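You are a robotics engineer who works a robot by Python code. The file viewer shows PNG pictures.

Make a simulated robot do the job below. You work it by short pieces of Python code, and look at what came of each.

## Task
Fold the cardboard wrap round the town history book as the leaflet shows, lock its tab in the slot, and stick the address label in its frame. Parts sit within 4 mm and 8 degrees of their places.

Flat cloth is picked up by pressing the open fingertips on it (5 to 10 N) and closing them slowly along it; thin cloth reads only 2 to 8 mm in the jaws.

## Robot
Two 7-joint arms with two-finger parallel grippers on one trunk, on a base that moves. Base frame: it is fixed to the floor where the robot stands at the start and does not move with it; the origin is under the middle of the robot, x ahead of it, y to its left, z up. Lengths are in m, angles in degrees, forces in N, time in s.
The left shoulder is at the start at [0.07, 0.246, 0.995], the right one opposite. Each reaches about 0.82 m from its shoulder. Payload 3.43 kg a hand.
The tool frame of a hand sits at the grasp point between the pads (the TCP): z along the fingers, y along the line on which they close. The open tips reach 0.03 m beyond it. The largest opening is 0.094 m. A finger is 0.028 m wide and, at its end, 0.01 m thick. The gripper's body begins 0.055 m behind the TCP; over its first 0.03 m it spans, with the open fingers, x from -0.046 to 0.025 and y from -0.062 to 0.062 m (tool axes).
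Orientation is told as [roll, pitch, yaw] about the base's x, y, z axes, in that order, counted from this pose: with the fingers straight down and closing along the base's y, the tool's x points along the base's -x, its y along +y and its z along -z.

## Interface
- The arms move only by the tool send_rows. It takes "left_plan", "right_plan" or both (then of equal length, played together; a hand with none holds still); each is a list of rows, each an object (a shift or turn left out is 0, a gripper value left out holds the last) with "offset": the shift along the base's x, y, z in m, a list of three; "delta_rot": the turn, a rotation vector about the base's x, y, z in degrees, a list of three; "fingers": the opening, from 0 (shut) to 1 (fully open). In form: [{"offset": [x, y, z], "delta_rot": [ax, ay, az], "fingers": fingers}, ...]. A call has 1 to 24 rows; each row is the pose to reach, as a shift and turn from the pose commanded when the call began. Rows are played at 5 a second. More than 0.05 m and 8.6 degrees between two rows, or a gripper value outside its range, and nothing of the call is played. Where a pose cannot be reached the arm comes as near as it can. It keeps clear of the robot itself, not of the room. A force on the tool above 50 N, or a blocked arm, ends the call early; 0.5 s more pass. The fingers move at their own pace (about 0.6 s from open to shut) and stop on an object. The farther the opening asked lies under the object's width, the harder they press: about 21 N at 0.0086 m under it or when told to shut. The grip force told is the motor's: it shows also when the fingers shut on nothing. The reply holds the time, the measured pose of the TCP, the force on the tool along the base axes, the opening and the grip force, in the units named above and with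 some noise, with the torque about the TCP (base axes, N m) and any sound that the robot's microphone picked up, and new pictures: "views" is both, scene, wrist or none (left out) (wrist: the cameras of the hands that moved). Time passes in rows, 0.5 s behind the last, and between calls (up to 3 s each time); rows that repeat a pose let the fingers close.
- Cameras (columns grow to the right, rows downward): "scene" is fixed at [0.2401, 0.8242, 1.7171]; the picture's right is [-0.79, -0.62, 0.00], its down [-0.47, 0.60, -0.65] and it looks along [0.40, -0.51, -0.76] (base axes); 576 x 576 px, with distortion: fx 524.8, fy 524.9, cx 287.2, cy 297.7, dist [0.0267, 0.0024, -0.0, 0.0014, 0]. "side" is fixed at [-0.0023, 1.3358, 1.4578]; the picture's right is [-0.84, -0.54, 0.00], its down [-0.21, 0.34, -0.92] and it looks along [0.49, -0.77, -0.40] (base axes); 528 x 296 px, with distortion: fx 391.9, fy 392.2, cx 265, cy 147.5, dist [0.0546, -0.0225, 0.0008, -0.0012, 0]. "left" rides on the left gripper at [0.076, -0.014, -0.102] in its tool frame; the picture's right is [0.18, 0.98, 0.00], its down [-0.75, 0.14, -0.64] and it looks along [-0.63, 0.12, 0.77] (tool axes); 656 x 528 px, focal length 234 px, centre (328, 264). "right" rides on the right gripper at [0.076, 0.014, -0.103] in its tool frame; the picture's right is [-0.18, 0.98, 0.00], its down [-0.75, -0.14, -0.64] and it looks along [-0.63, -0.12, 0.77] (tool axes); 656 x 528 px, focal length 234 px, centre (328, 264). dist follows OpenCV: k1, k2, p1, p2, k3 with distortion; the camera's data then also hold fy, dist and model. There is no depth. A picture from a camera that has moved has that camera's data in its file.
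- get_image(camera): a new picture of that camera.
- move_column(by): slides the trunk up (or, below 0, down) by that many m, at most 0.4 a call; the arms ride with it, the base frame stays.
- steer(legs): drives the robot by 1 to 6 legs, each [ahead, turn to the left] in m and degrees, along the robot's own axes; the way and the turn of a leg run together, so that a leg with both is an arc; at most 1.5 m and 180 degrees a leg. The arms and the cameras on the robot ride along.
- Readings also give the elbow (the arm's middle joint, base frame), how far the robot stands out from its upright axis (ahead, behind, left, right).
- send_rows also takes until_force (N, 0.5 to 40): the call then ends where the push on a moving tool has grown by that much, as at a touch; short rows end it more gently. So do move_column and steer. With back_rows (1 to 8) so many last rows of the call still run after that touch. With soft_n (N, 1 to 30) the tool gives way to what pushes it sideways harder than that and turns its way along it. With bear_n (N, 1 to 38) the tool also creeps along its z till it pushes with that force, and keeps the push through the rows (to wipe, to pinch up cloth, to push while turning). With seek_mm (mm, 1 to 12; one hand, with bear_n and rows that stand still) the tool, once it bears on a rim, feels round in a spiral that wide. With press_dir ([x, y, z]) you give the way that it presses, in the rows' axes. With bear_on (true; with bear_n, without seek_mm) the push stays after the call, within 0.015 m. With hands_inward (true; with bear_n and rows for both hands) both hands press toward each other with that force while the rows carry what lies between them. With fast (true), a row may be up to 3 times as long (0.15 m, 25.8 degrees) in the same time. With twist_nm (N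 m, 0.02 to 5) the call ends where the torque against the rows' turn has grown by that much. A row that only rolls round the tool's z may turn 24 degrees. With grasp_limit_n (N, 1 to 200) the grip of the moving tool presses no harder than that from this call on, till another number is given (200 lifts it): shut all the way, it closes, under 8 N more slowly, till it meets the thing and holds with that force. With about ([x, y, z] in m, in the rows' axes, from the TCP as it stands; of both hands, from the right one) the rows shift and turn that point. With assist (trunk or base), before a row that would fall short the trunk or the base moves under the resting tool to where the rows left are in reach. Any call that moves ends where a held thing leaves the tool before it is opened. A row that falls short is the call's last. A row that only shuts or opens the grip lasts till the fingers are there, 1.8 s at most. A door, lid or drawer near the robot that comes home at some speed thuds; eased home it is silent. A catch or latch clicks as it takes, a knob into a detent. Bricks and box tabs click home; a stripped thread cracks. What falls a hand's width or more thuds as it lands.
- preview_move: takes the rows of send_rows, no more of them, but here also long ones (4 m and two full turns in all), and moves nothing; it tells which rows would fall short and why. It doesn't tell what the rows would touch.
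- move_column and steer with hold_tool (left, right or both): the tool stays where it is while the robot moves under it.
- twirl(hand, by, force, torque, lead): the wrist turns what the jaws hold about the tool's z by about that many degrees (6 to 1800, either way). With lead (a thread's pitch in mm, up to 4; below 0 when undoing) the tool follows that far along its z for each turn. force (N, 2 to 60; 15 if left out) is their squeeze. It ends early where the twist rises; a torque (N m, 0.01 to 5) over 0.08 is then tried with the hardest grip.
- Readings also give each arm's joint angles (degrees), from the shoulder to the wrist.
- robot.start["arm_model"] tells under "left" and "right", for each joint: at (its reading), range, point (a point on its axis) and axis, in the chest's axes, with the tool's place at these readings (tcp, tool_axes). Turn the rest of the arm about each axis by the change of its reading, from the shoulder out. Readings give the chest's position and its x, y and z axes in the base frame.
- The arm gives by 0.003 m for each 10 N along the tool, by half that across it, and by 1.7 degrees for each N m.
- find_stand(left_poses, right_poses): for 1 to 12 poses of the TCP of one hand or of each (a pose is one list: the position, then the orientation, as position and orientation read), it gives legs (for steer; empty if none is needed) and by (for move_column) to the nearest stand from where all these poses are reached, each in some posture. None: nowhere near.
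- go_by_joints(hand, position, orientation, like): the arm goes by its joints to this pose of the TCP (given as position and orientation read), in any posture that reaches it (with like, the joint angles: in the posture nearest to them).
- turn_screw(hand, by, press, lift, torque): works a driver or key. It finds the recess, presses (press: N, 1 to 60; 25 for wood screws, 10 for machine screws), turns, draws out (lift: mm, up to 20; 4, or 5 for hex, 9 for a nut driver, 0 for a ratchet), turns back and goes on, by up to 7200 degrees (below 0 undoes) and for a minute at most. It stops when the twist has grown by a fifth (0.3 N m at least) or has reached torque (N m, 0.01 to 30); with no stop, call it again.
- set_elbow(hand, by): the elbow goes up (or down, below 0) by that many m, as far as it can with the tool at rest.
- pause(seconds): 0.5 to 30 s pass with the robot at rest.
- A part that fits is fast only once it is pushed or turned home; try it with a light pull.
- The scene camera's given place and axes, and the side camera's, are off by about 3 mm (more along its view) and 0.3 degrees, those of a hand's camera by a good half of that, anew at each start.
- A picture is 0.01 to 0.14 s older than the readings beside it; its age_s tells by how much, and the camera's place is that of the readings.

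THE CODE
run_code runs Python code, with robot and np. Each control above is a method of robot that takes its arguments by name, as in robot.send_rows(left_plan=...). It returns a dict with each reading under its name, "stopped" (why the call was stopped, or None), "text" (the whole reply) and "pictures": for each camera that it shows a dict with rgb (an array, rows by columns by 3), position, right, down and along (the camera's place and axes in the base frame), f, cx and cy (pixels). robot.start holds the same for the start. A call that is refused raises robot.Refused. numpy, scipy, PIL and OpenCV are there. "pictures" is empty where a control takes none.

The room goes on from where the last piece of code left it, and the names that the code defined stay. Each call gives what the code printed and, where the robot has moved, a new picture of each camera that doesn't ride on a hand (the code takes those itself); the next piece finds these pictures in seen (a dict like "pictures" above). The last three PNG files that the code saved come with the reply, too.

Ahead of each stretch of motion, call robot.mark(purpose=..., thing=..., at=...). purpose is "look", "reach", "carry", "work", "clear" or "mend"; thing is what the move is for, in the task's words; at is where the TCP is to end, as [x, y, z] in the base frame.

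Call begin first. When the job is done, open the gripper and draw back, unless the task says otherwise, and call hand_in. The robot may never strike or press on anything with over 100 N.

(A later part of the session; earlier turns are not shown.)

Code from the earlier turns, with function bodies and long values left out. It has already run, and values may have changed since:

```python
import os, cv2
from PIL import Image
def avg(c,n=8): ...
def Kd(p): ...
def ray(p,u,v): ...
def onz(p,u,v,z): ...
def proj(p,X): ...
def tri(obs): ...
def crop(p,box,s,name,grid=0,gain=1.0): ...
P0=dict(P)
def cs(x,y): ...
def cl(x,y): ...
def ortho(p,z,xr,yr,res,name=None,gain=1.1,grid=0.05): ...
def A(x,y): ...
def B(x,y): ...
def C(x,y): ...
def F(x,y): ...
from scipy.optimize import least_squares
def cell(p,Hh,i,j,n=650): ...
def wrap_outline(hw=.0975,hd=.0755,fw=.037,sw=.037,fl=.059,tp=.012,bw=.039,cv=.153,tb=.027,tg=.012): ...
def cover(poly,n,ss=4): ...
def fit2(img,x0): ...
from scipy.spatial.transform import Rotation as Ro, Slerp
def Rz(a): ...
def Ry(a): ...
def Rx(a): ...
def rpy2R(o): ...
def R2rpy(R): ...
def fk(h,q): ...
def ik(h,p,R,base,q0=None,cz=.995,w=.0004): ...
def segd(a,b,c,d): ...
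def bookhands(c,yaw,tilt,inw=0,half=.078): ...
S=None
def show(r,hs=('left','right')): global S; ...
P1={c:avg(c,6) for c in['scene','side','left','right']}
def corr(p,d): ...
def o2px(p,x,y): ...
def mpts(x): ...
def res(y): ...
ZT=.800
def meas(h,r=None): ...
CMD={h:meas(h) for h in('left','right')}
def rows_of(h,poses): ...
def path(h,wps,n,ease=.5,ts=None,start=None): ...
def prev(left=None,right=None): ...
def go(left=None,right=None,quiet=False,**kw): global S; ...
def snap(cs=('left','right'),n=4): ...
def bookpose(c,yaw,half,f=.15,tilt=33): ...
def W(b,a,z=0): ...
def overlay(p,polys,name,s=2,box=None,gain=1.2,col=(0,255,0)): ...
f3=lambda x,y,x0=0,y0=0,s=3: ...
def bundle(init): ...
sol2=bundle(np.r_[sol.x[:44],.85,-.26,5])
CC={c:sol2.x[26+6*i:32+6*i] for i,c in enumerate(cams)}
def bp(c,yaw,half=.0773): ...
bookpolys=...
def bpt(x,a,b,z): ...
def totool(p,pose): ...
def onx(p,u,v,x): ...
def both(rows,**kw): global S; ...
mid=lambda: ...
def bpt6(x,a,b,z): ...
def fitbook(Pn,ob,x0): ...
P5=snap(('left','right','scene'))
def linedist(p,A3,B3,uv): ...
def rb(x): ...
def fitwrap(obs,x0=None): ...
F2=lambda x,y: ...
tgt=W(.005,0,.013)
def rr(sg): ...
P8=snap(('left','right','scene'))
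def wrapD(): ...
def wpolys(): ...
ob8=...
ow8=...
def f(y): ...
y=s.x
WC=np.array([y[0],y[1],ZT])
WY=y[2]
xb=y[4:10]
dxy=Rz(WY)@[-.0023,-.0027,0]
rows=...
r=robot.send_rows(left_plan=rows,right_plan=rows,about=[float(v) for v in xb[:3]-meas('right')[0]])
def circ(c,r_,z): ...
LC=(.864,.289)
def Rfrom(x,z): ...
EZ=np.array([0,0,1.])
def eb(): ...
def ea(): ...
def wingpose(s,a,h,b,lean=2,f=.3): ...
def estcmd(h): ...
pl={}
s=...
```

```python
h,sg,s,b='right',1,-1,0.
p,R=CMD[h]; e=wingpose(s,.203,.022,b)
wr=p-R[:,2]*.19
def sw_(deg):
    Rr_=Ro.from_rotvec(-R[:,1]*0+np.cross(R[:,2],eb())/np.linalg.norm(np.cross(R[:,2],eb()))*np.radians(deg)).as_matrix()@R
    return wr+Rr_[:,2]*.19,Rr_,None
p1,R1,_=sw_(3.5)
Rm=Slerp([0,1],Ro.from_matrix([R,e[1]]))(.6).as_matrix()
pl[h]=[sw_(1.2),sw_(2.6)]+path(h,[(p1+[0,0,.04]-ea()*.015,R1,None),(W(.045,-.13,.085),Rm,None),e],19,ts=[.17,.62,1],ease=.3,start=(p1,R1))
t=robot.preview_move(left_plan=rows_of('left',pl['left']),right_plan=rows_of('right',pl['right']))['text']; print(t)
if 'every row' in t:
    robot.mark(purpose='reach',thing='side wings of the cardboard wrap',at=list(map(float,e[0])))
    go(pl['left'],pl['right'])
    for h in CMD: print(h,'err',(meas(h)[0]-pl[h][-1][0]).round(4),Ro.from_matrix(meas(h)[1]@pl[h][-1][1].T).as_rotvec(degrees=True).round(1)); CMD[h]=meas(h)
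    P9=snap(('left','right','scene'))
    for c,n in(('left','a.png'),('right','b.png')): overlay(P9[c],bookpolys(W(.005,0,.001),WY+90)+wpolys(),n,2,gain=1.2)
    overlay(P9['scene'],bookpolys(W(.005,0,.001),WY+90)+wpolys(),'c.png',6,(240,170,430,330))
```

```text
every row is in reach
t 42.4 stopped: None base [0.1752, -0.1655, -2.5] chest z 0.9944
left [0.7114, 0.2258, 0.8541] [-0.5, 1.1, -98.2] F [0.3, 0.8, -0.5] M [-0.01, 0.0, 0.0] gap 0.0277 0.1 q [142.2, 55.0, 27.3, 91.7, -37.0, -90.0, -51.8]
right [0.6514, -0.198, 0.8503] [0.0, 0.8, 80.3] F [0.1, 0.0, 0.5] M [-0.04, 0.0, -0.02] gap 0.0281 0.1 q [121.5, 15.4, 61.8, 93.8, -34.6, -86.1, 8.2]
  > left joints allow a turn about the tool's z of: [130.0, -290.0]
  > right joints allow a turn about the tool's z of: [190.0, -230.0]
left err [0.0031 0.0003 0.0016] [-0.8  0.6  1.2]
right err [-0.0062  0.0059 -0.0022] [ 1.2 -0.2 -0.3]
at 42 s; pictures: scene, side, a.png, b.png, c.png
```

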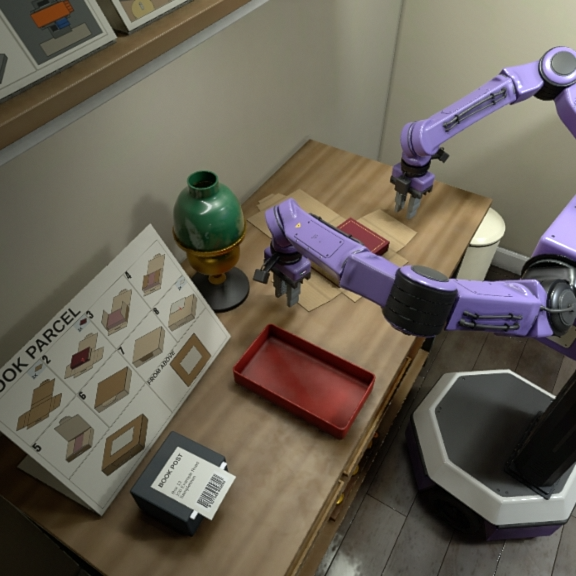

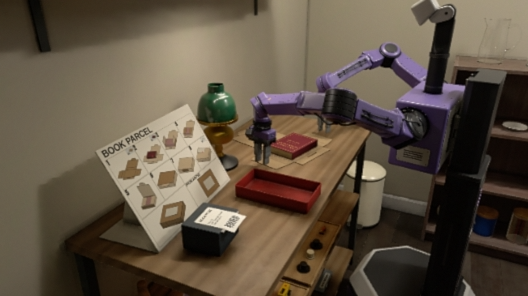

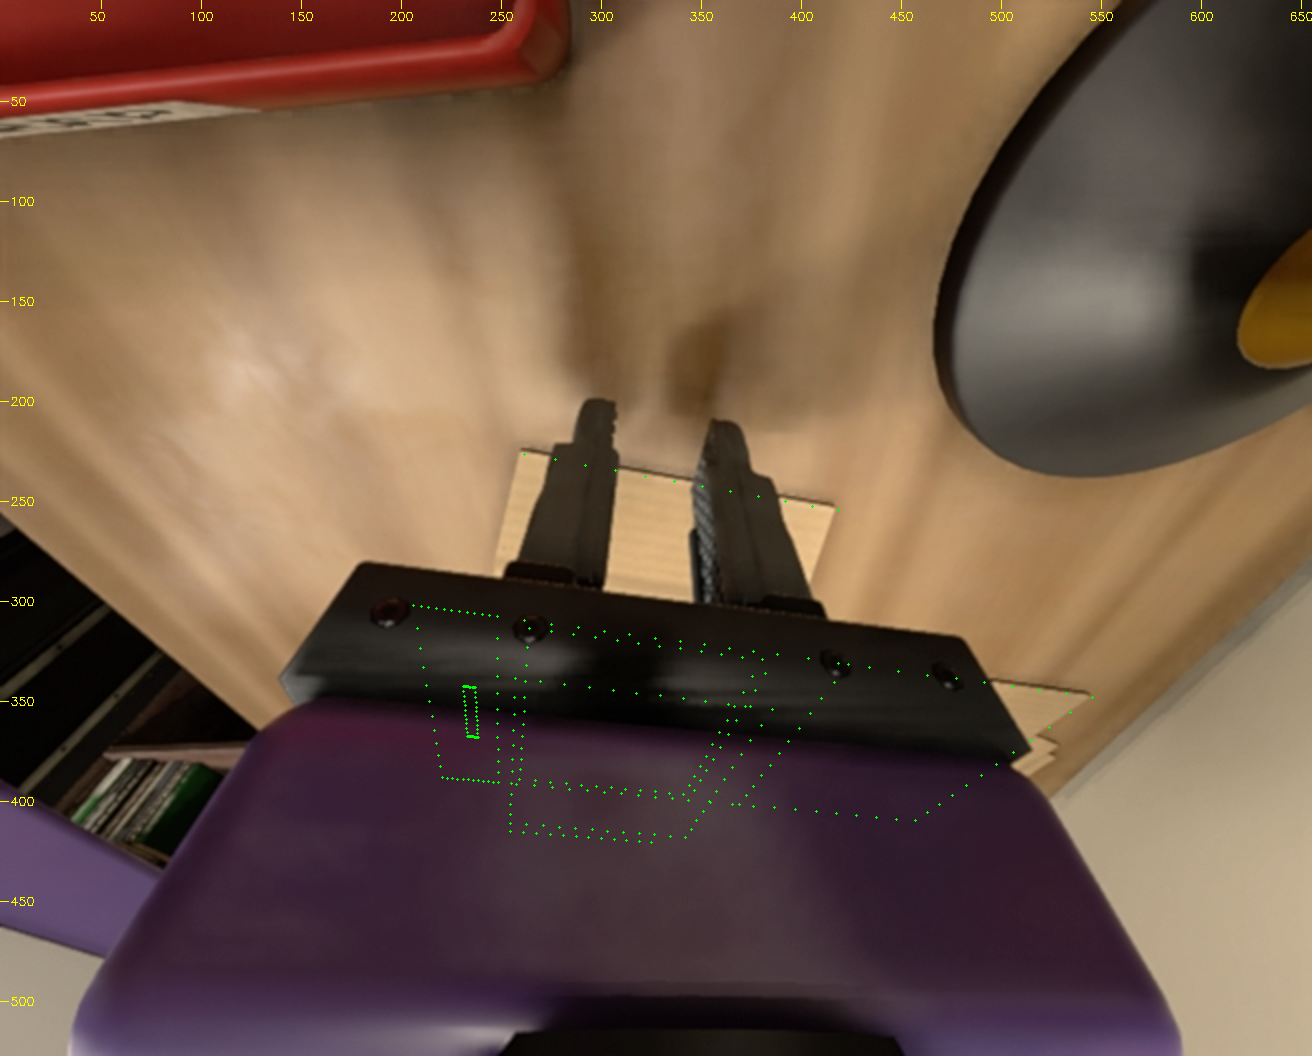

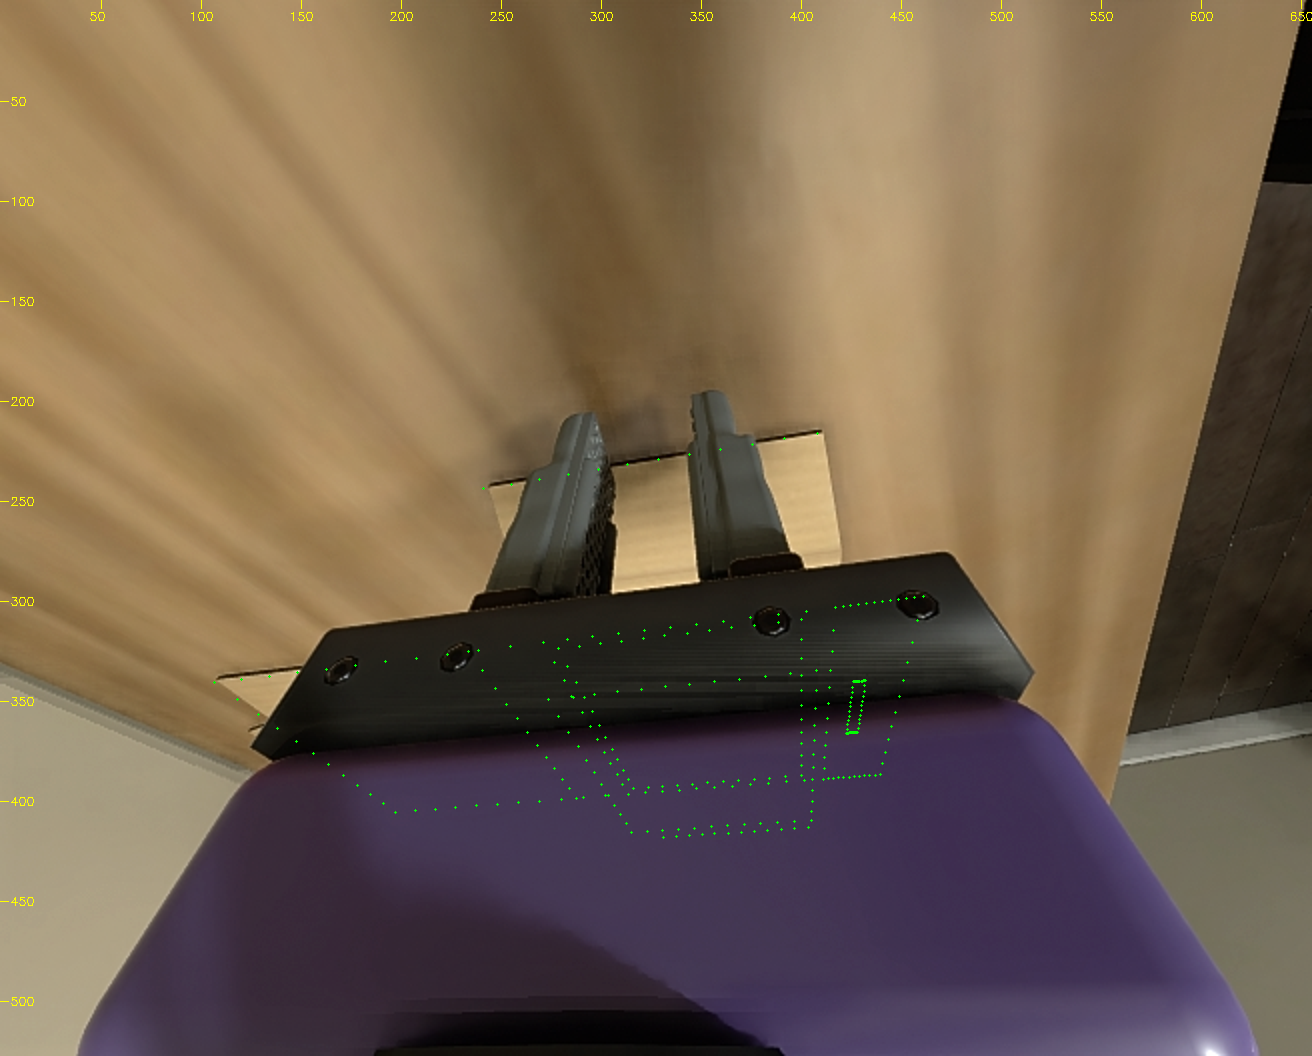

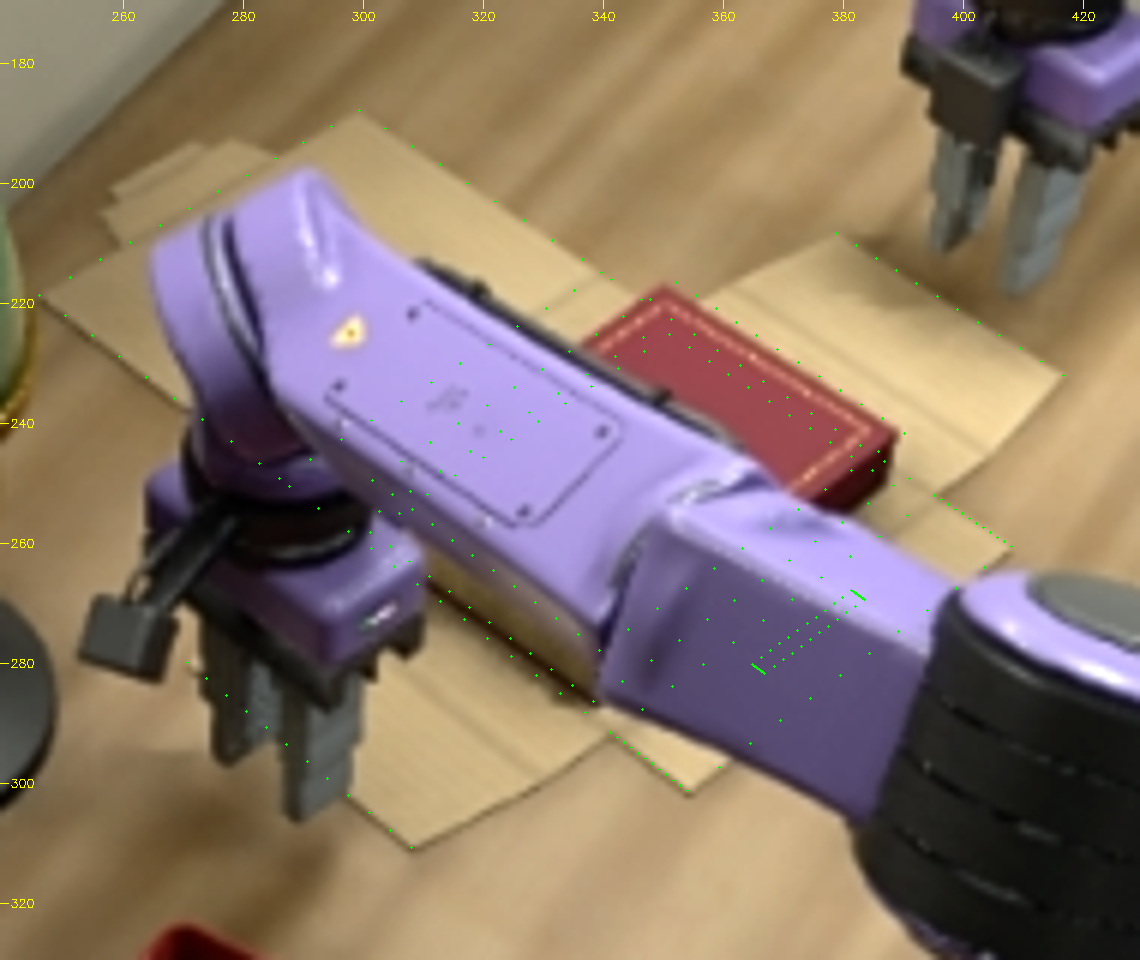

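```python
robot.mark(purpose='reach',thing='right wing of the cardboard wrap',at=list(map(float,wingpose(-1,.198,0,0)[0])))
rows=[wingpose(-1,.198,h,0.) for h in(.014,.008,.005,.003,.002,.001,0,-.001,-.002,-.003,-.004,-.005)]
r=go(right=rows,until_force=2.0)
p,R=meas('right'); print('face point',Rz(WY).T@(p+R@[-.014,0,.03]-WC))
Pn=snap(('right',)); crop(Pn['right'],(200,150,460,330),5,'a.png',20,1.3);
```

```text
t 45.6 stopped: stopped in row 12 (right hand): the force on the tool changed by as much as was asked; the commanded pose now lies on the row's line, as far along as the tool got base [0.1752, -0.1655, -2.5] chest z 0.9947
right [0.6592, -0.1987, 0.8301] [0.2, 2.0, 80.7] F [0.1, -1.8, 0.3] M [-0.04, 0.03, 0.0] gap 0.0281 0.0 q [118.5, 14.3, 61.3, 92.0, -36.9, -86.0, 7.7]
  > right joints allow a turn about the tool's z of: [190.0, -230.0]
  > stopped in row 12 (right hand): the force on the tool changed by as much as was asked; the commanded pose now lies on the row's line, as far along as the tool got
face point [ 0.00063329 -0.19761193 -0.00037014]
at 46 s; pictures: scene, side, a.png
```

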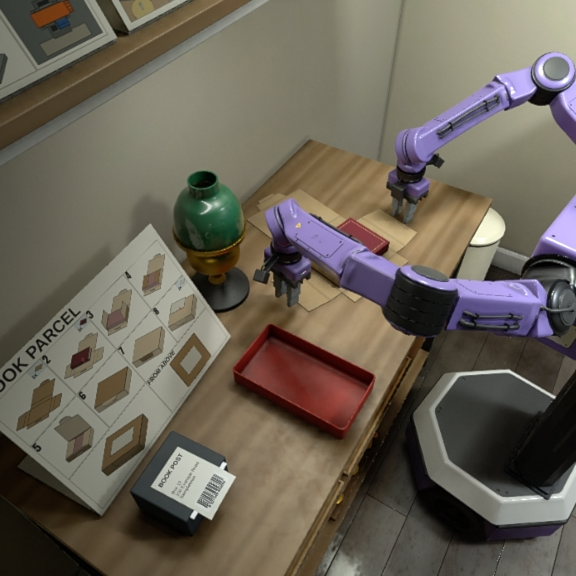

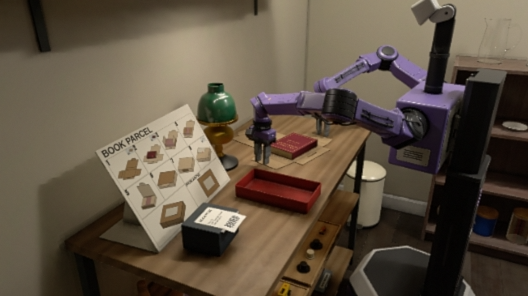

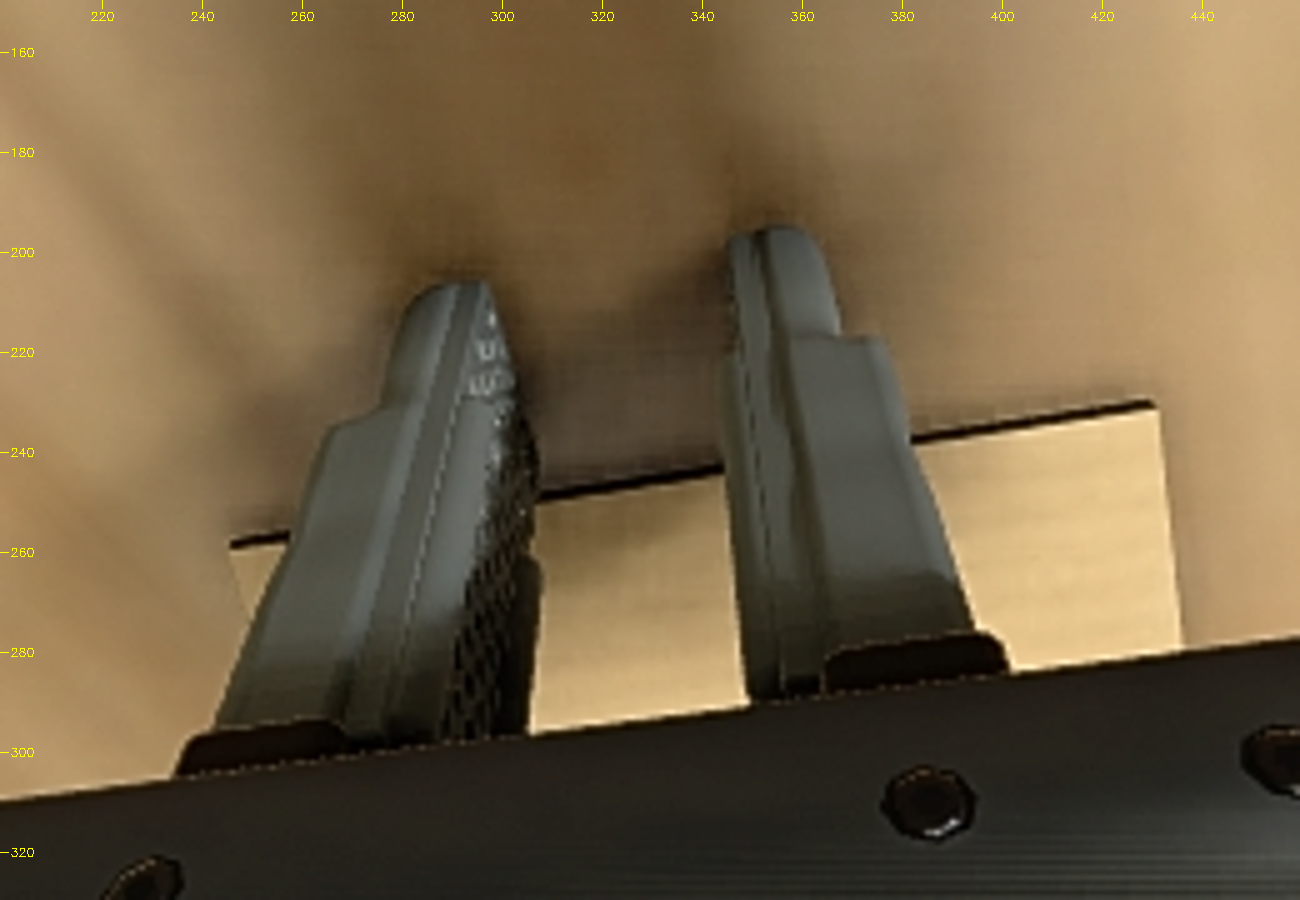

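```python
robot.mark(purpose='work',thing='right wing of the cardboard wrap',at=list(map(float,wingpose(-1,.16,.065,0)[0])))
A0=.1915
prof=[(.196,-.0008),(.194,-.0008),(.1925,-.0008),(A0,-.0008),(A0-.0003,.0005),(A0-.0007,.002),(A0-.0011,.004),(A0-.0016,.007),(A0-.0021,.010),(A0-.0028,.014),(A0-.0037,.018),(A0-.0045,.021),(A0-.0045,.021),(A0-.0045,.021)][:-2]
r=go(right=[wingpose(-1,a,h,0.) for a,h in prof])
p,R=meas('right'); print('face point',Rz(WY).T@(p+R@[-.014,0,.03]-WC))
Pn=snap(('right','scene','side')); overlay(Pn['right'],wpolys(),'a.png',4,(180,150,480,350),1.3); overlay(Pn['scene'],wpolys(),'b.png',10,(335,180,435,280))
```

```text
t 48.6 stopped: None base [0.1752, -0.1655, -2.5] chest z 0.9947
right [0.6606, -0.1876, 0.8511] [0.2, 2.0, 80.7] F [-0.9, 0.0, 0.5] M [0.0, 0.04, 0.03] gap 0.0281 0.1 q [120.3, 12.4, 62.1, 89.7, -33.3, -88.2, 7.9]
  > right joints allow a turn about the tool's z of: [180.0, -230.0]
face point [ 0.0002027  -0.18643228  0.02062986]
at 49 s; pictures: scene, side, a.png, b.png
```

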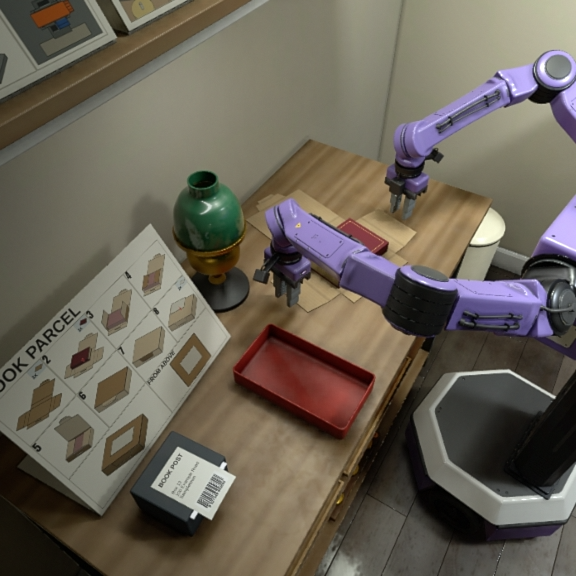

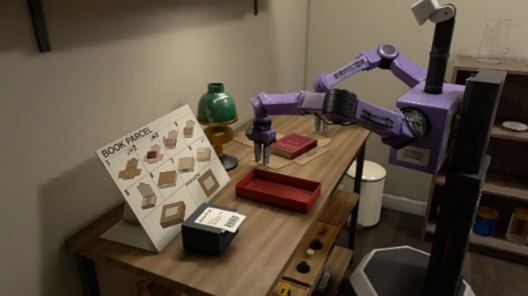

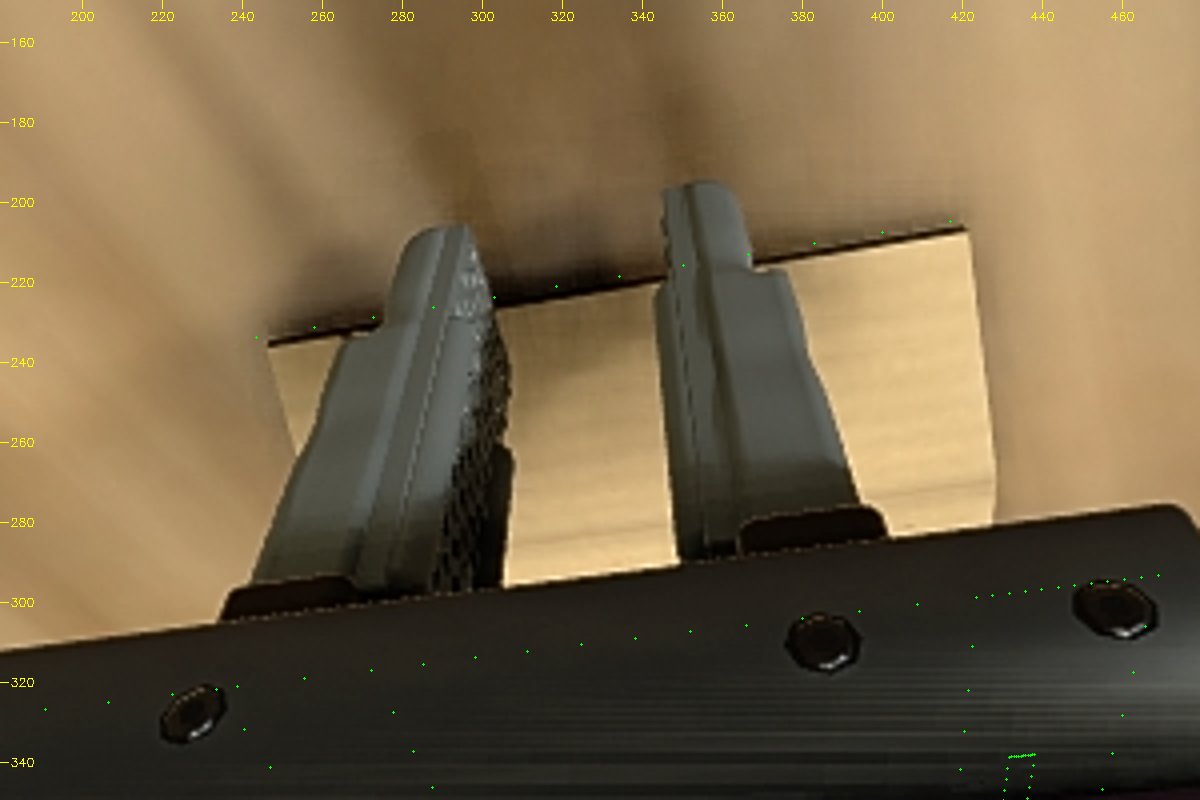

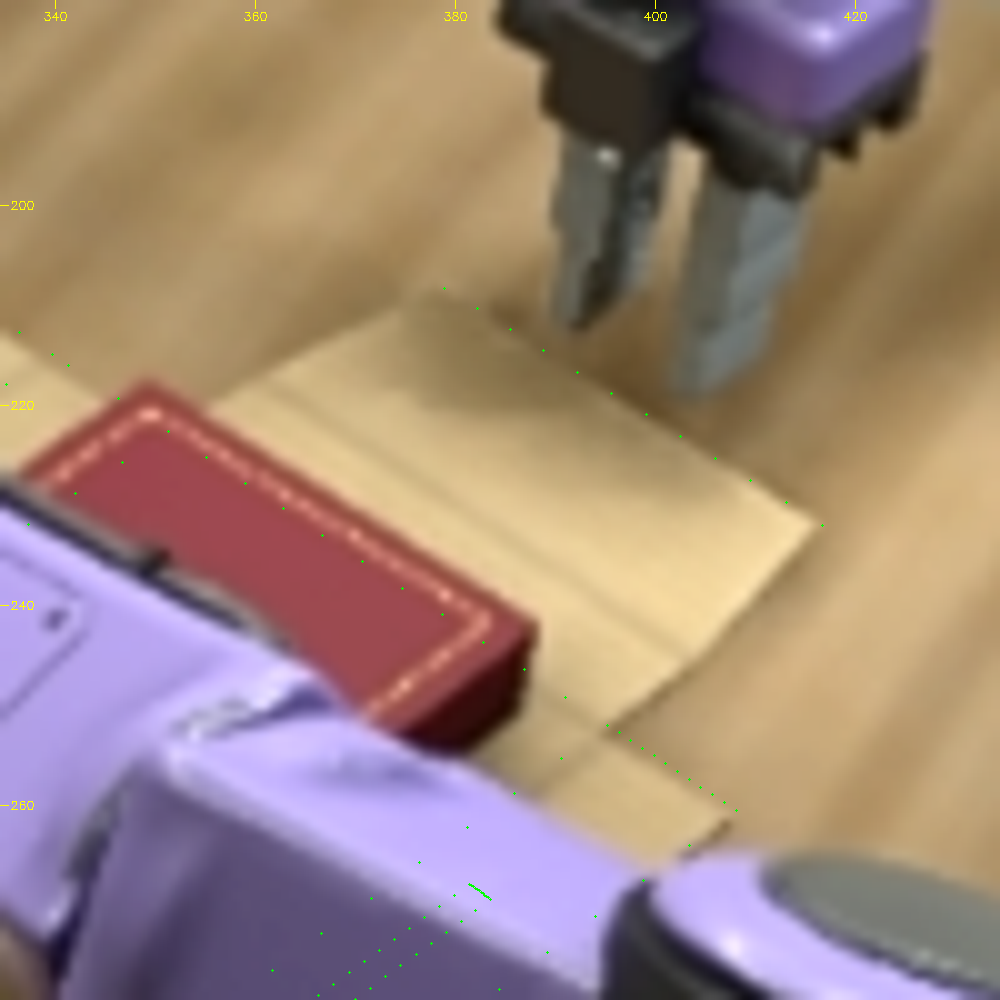

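```python
def wf(X): return (Rz(WY).T@(np.array(X)-WC)).round(4)
for n,uv in dict(back=(268,349),front=(968,233)).items(): print('after',n,wf(onz(Pn['right'],*f3(*uv,180,150,4),.8018)))
for n,uv in dict(back=(488,487),front=(823,434)).items(): print('before',n,wf(onz(P9['right'],*F2(*uv),.8018)))
for n,uv in dict(front=(520,451),back=(835,508)).items(): print('left before',n,wf(onz(P9['left'],*F2(*uv),.8018)))
crop(P9['left'],(240,200,440,280),6,'a.png',20,1.3); crop(Pn['left'] if 'left' in Pn else snap(('left',))['left'],(240,200,440,280),6,'b.png',20,1.3)
crop(Pn['side'],(240,100,340,180),12,'c.png',20,1.3);
```

```text
after back [ 0.0626 -0.1902  0.0018]
after front [-0.067  -0.1903  0.0018]
before back [ 0.0616 -0.1935  0.0018]
before front [-0.0658 -0.1923  0.0018]
left before front [-0.0653  0.1941  0.0018]
left before back [0.062  0.1941 0.0018]
at 49 s; pictures: a.png, b.png, c.png
```

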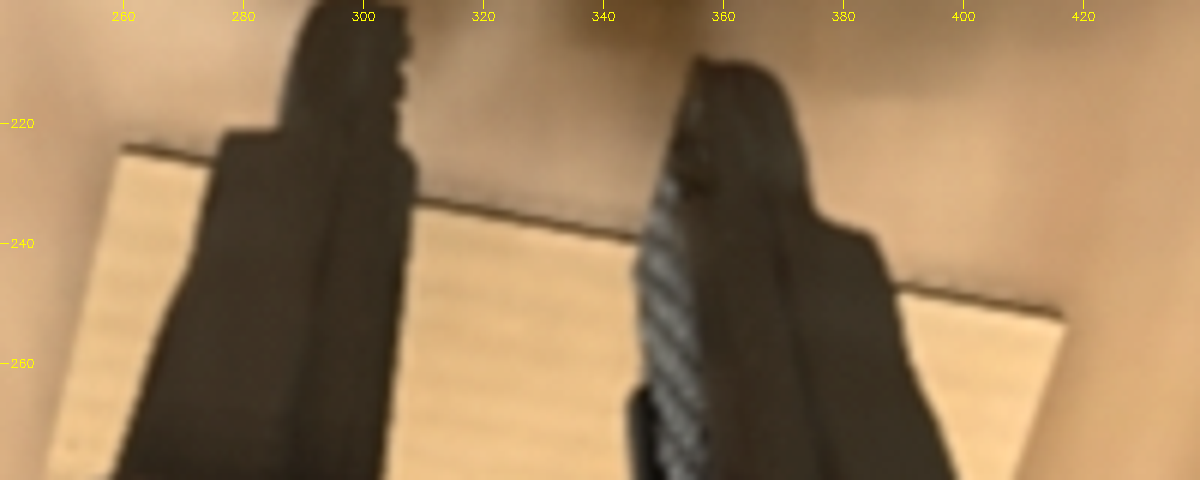

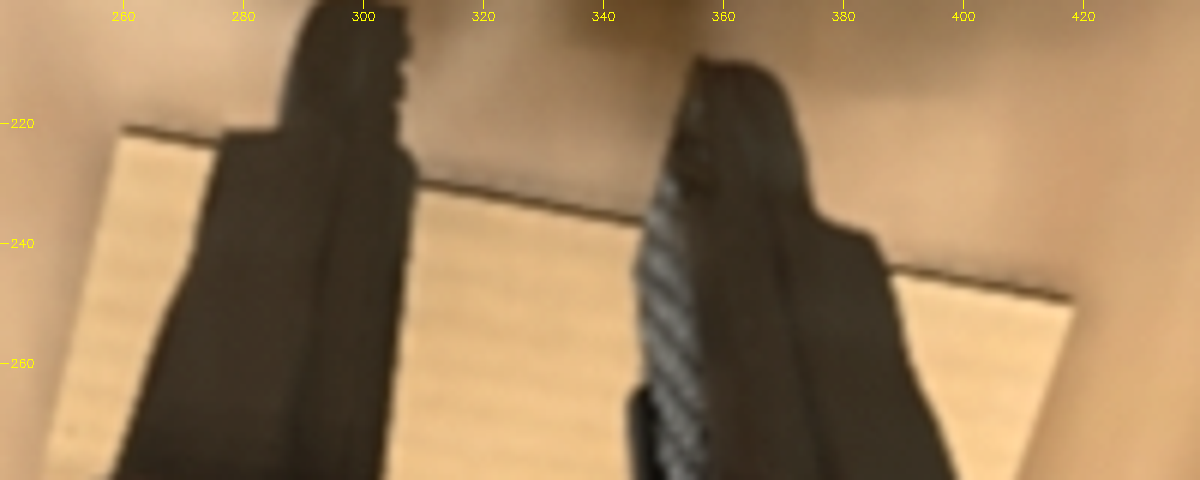

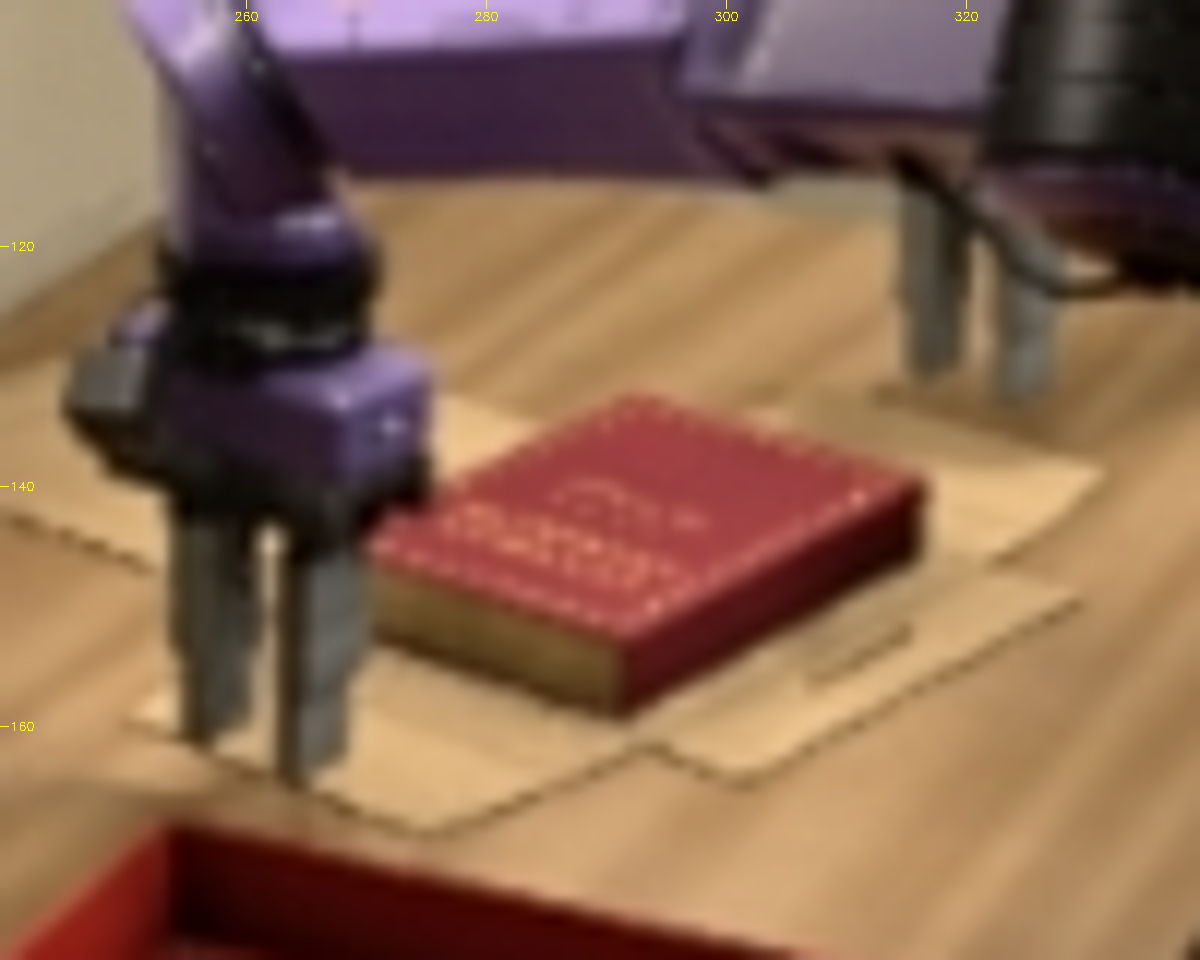

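```python
a=crop(P0['right'],(390,175,470,295),8,'a.png',0,1.3); b=crop(P0['right'],(195,205,275,325),8,'b.png',0,1.6)
Image.fromarray(np.hstack([a,b])).save('a.png')
# rectify the inner face of each finger into the tool's x-z plane
CR=totool(corr(P0['right'],CC['right']),(np.array(robot.start['right_position']),rpy2R(robot.start['right_orientation'])))
outs=[]
for y in(.047,-.047):
    zs=np.arange(-.02,.04,.0001); xs=np.arange(.03,-.03,-.0001); Z,X=np.meshgrid(zs,xs,indexing='ij')
    uv=proj(CR,np.c_[X.ravel(),np.full(X.size,y),Z.ravel()]).astype(np.float32).reshape(X.shape+(2,))
    o=np.clip(cv2.remap(CR['rgb'],uv[...,0],uv[...,1],cv2.INTER_CUBIC)*1.6,0,255).astype(np.uint8)
    cv2.rectangle(o,(160,0),(440,500),(0,255,0),1); outs.append(o)
Image.fromarray(np.hstack(outs)).save('b.png')
crop(P5['scene'],(310,205,375,265),16,'c.png',0,1.5);
```

```text
at 49 s; pictures: a.png, b.png, c.png
```

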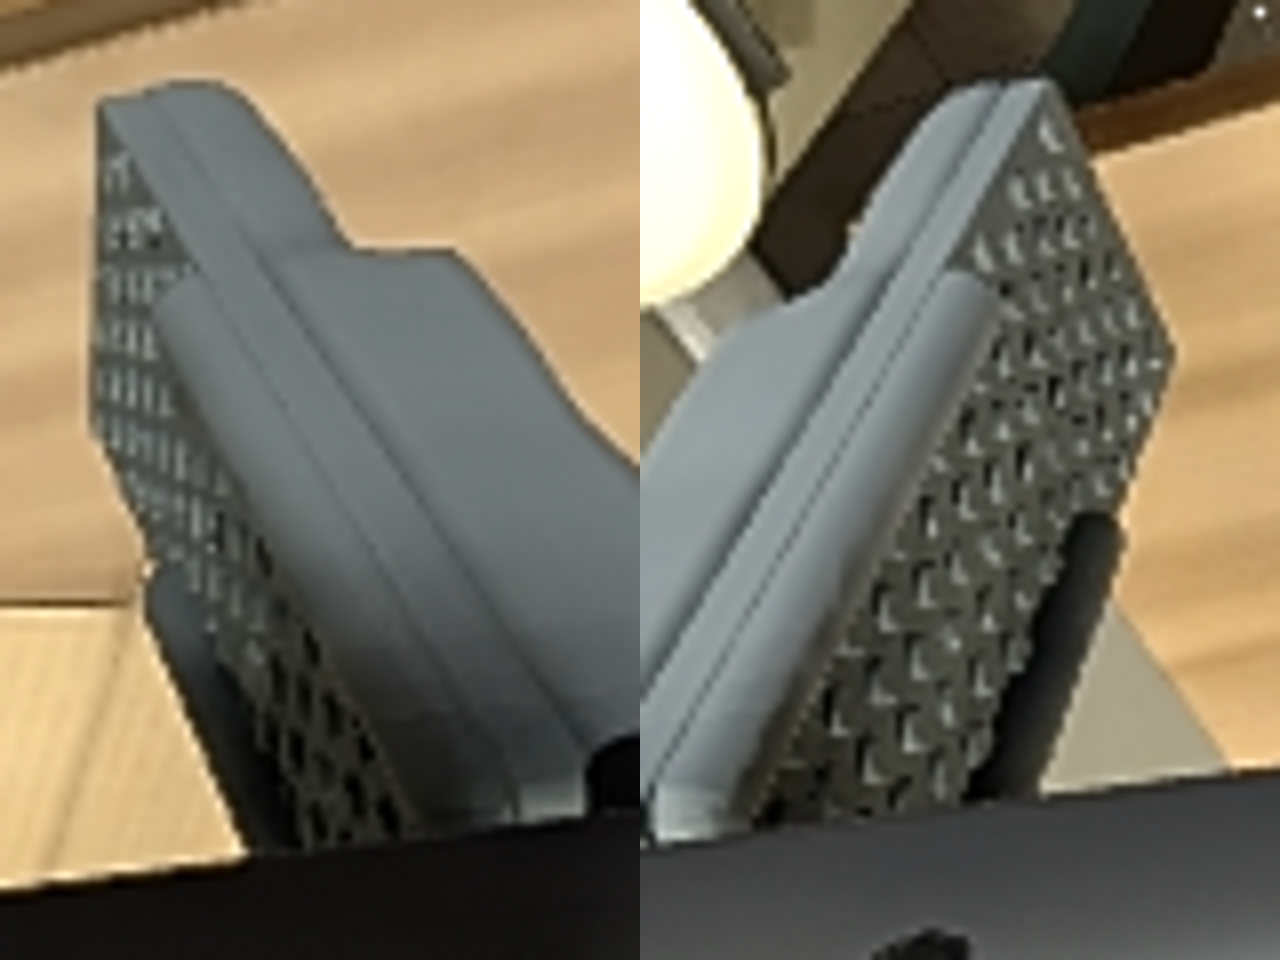

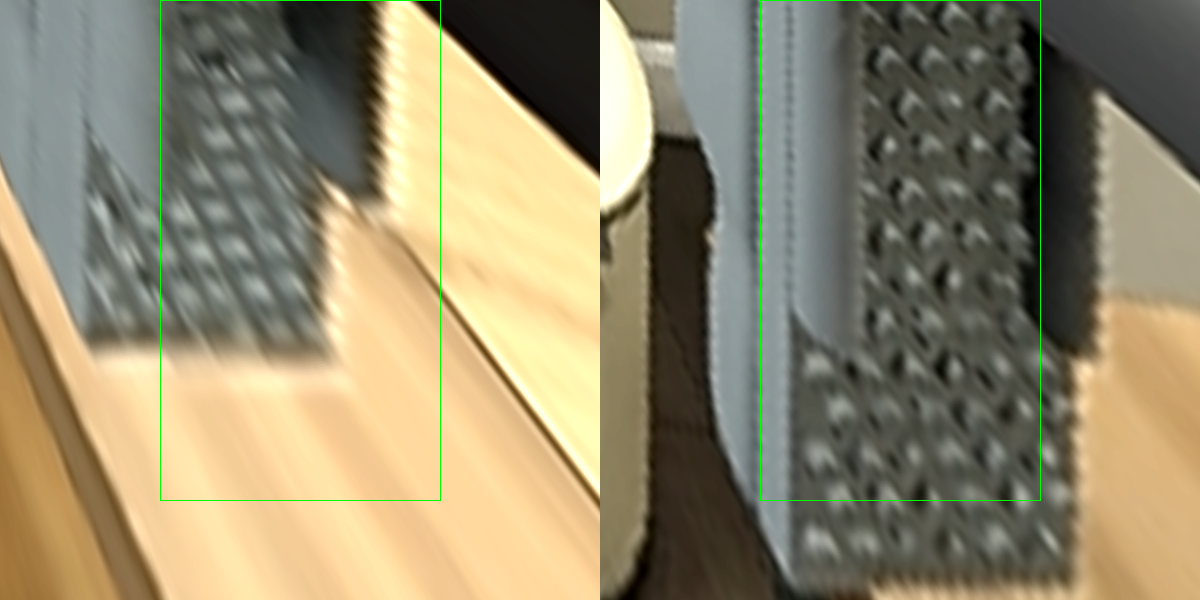

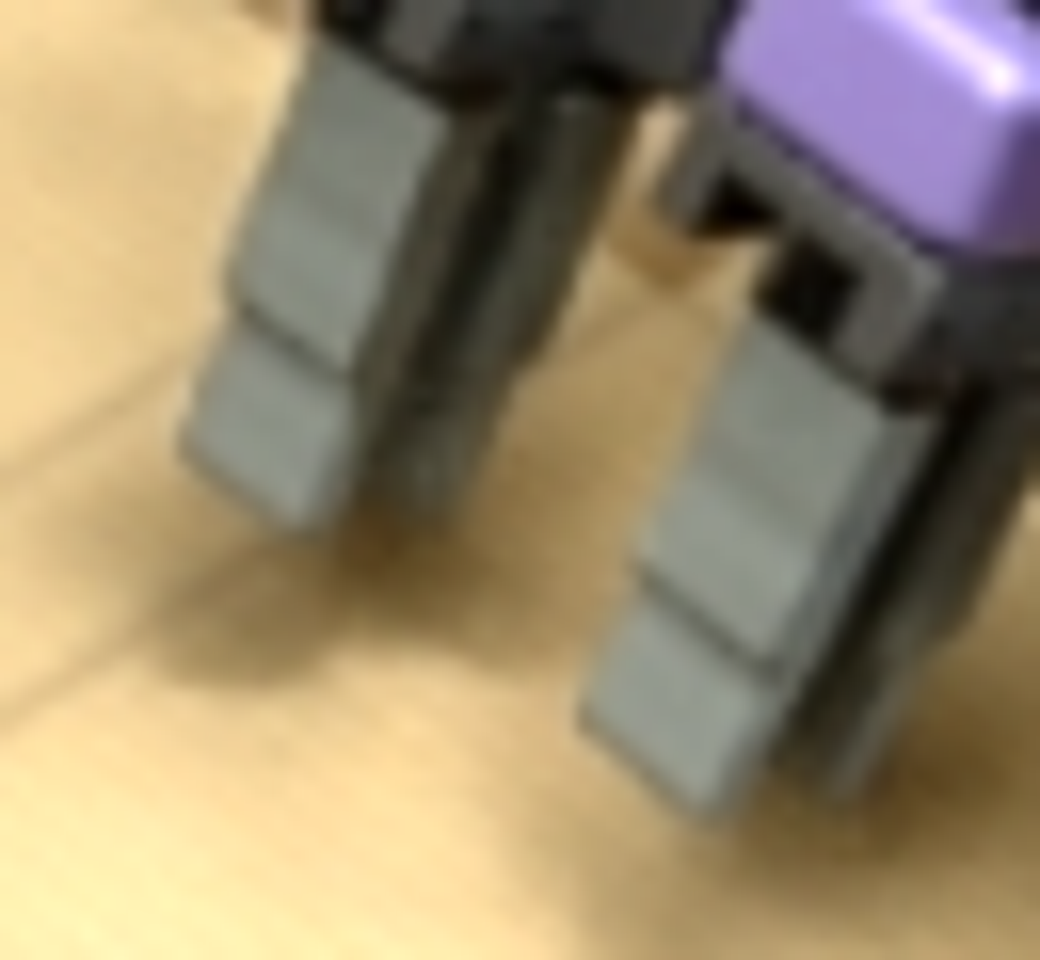

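```python
WC=WC+ea()*.003
BW=-.015
robot.mark(purpose='mend',thing='side wings of the cardboard wrap',at=list(map(float,wingpose(1,.197,0,BW)[0])))
hs=(.018,.010,.005,.003,.002,.001,0,-.001,-.002,-.003,-.004)
Lr=[wingpose(1,.1975,h,BW) for h in hs]
Rr=[wingpose(-1,a,h,b) for a,h,b in((.192,.018,-.006),(.1965,.010,-.012),(.197,.005,BW),(.197,.002,BW),(.197,.0005,BW))]; Rr+=[Rr[-1]]*(len(hs)-5)
r=go(Lr,Rr,until_force=2.0)
def face(h): p,R=meas(h); return wf(p+R@[-.014,0,.03])
print(face('left'),face('right'))
```

```text
t 51.3 stopped: stopped in row 9 (left hand): the force on the tool changed by as much as was asked; the commanded pose now lies on the row's line, as far along as the tool got base [0.1752, -0.1655, -2.5] chest z 0.9947
left [0.7146, 0.2212, 0.8304] [0.2, 1.8, -99.2] F [0.0, -1.3, 0.5] M [-0.03, 0.04, 0.03] gap 0.0277 0.1 q [139.6, 54.8, 27.1, 92.8, -40.7, -85.3, -53.0]
right [0.6458, -0.1925, 0.8304] [0.2, 2.0, 80.7] F [0.0, 0.3, -0.5] M [0.01, -0.02, 0.0] gap 0.0281 0.0 q [120.2, 13.7, 60.6, 94.7, -36.4, -84.1, 9.0]
  > left joints allow a turn about the tool's z of: [130.0, -290.0]
  > right joints allow a turn about the tool's z of: [180.0, -230.0]
  > stopped in row 9 (left hand): the force on the tool changed by as much as was asked; the commanded pose now lies on the row's line, as far along as the tool got
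[-0.013   0.1967 -0.    ] [-1.360e-02 -1.967e-01 -1.000e-04]
at 51 s; pictures: scene, side
```

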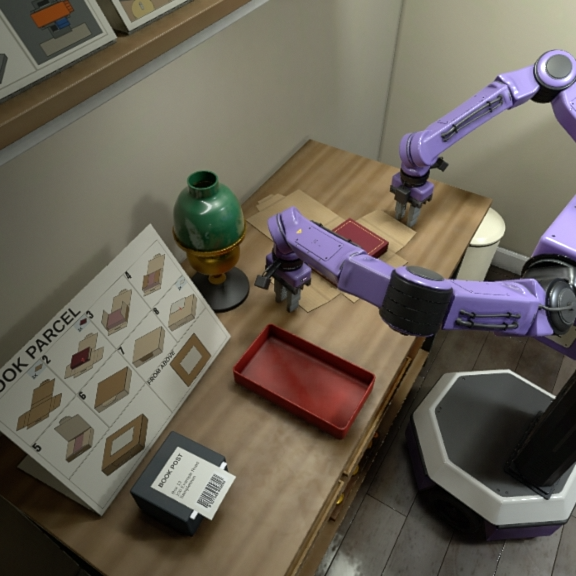

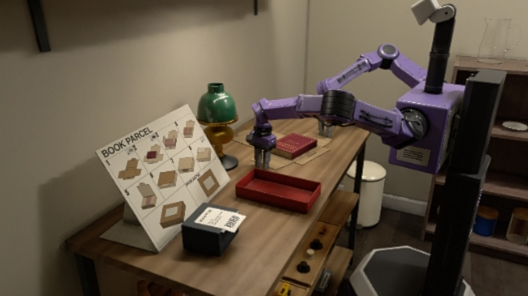

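```python
robot.mark(purpose='work',thing='side wings of the cardboard wrap',at=list(map(float,wingpose(1,.15,.07,BW)[0])))
def wings(prof,**kw):
    r=go([wingpose(1,a,h,BW) for a,h in prof],[wingpose(-1,a,h,BW) for a,h in prof],**kw)
    print('face',face('left'),face('right'),'F wrap-frame',(Rz(WY).T@r['left_ft_force']).round(1),(Rz(WY).T@r['right_ft_force']).round(1)); return r
wings([(.195,-.0004),(.1935,-.0004),(.1922,-.0004)])
Pn=snap(); a=crop(Pn['left'],(230,180,450,300),5,'a.png',20,1.3); b=crop(Pn['right'],(230,180,450,300),5,'a.png',20,1.3); Image.fromarray(np.vstack([a,b])).save('a.png')
```

```text
t 52.2 stopped: None base [0.1752, -0.1655, -2.5] chest z 0.9947
left [0.7115, 0.2189, 0.8314] [-0.1, 2.3, -99.6] F [0.2, 2.6, 0.1] M [0.1, -0.04, 0.04] gap 0.028 0.4 q [139.9, 54.5, 26.9, 93.5, -40.8, -85.4, -52.6]
right [0.6451, -0.189, 0.8292] [0.2, 2.2, 80.5] F [-1.1, -2.3, 0.7] M [-0.05, 0.0, -0.02] gap 0.0281 0.1 q [120.2, 12.9, 60.7, 94.1, -36.2, -84.2, 9.2]
  > left joints allow a turn about the tool's z of: [130.0, -290.0]
  > right joints allow a turn about the tool's z of: [170.0, -230.0]
face [-0.0159  0.1942  0.0009] [-0.0148 -0.1934 -0.0013] F wrap-frame [-0.2  2.6  0.1] [-0.7 -2.4  0.7]
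at 52 s; pictures: scene, side, a.png
```

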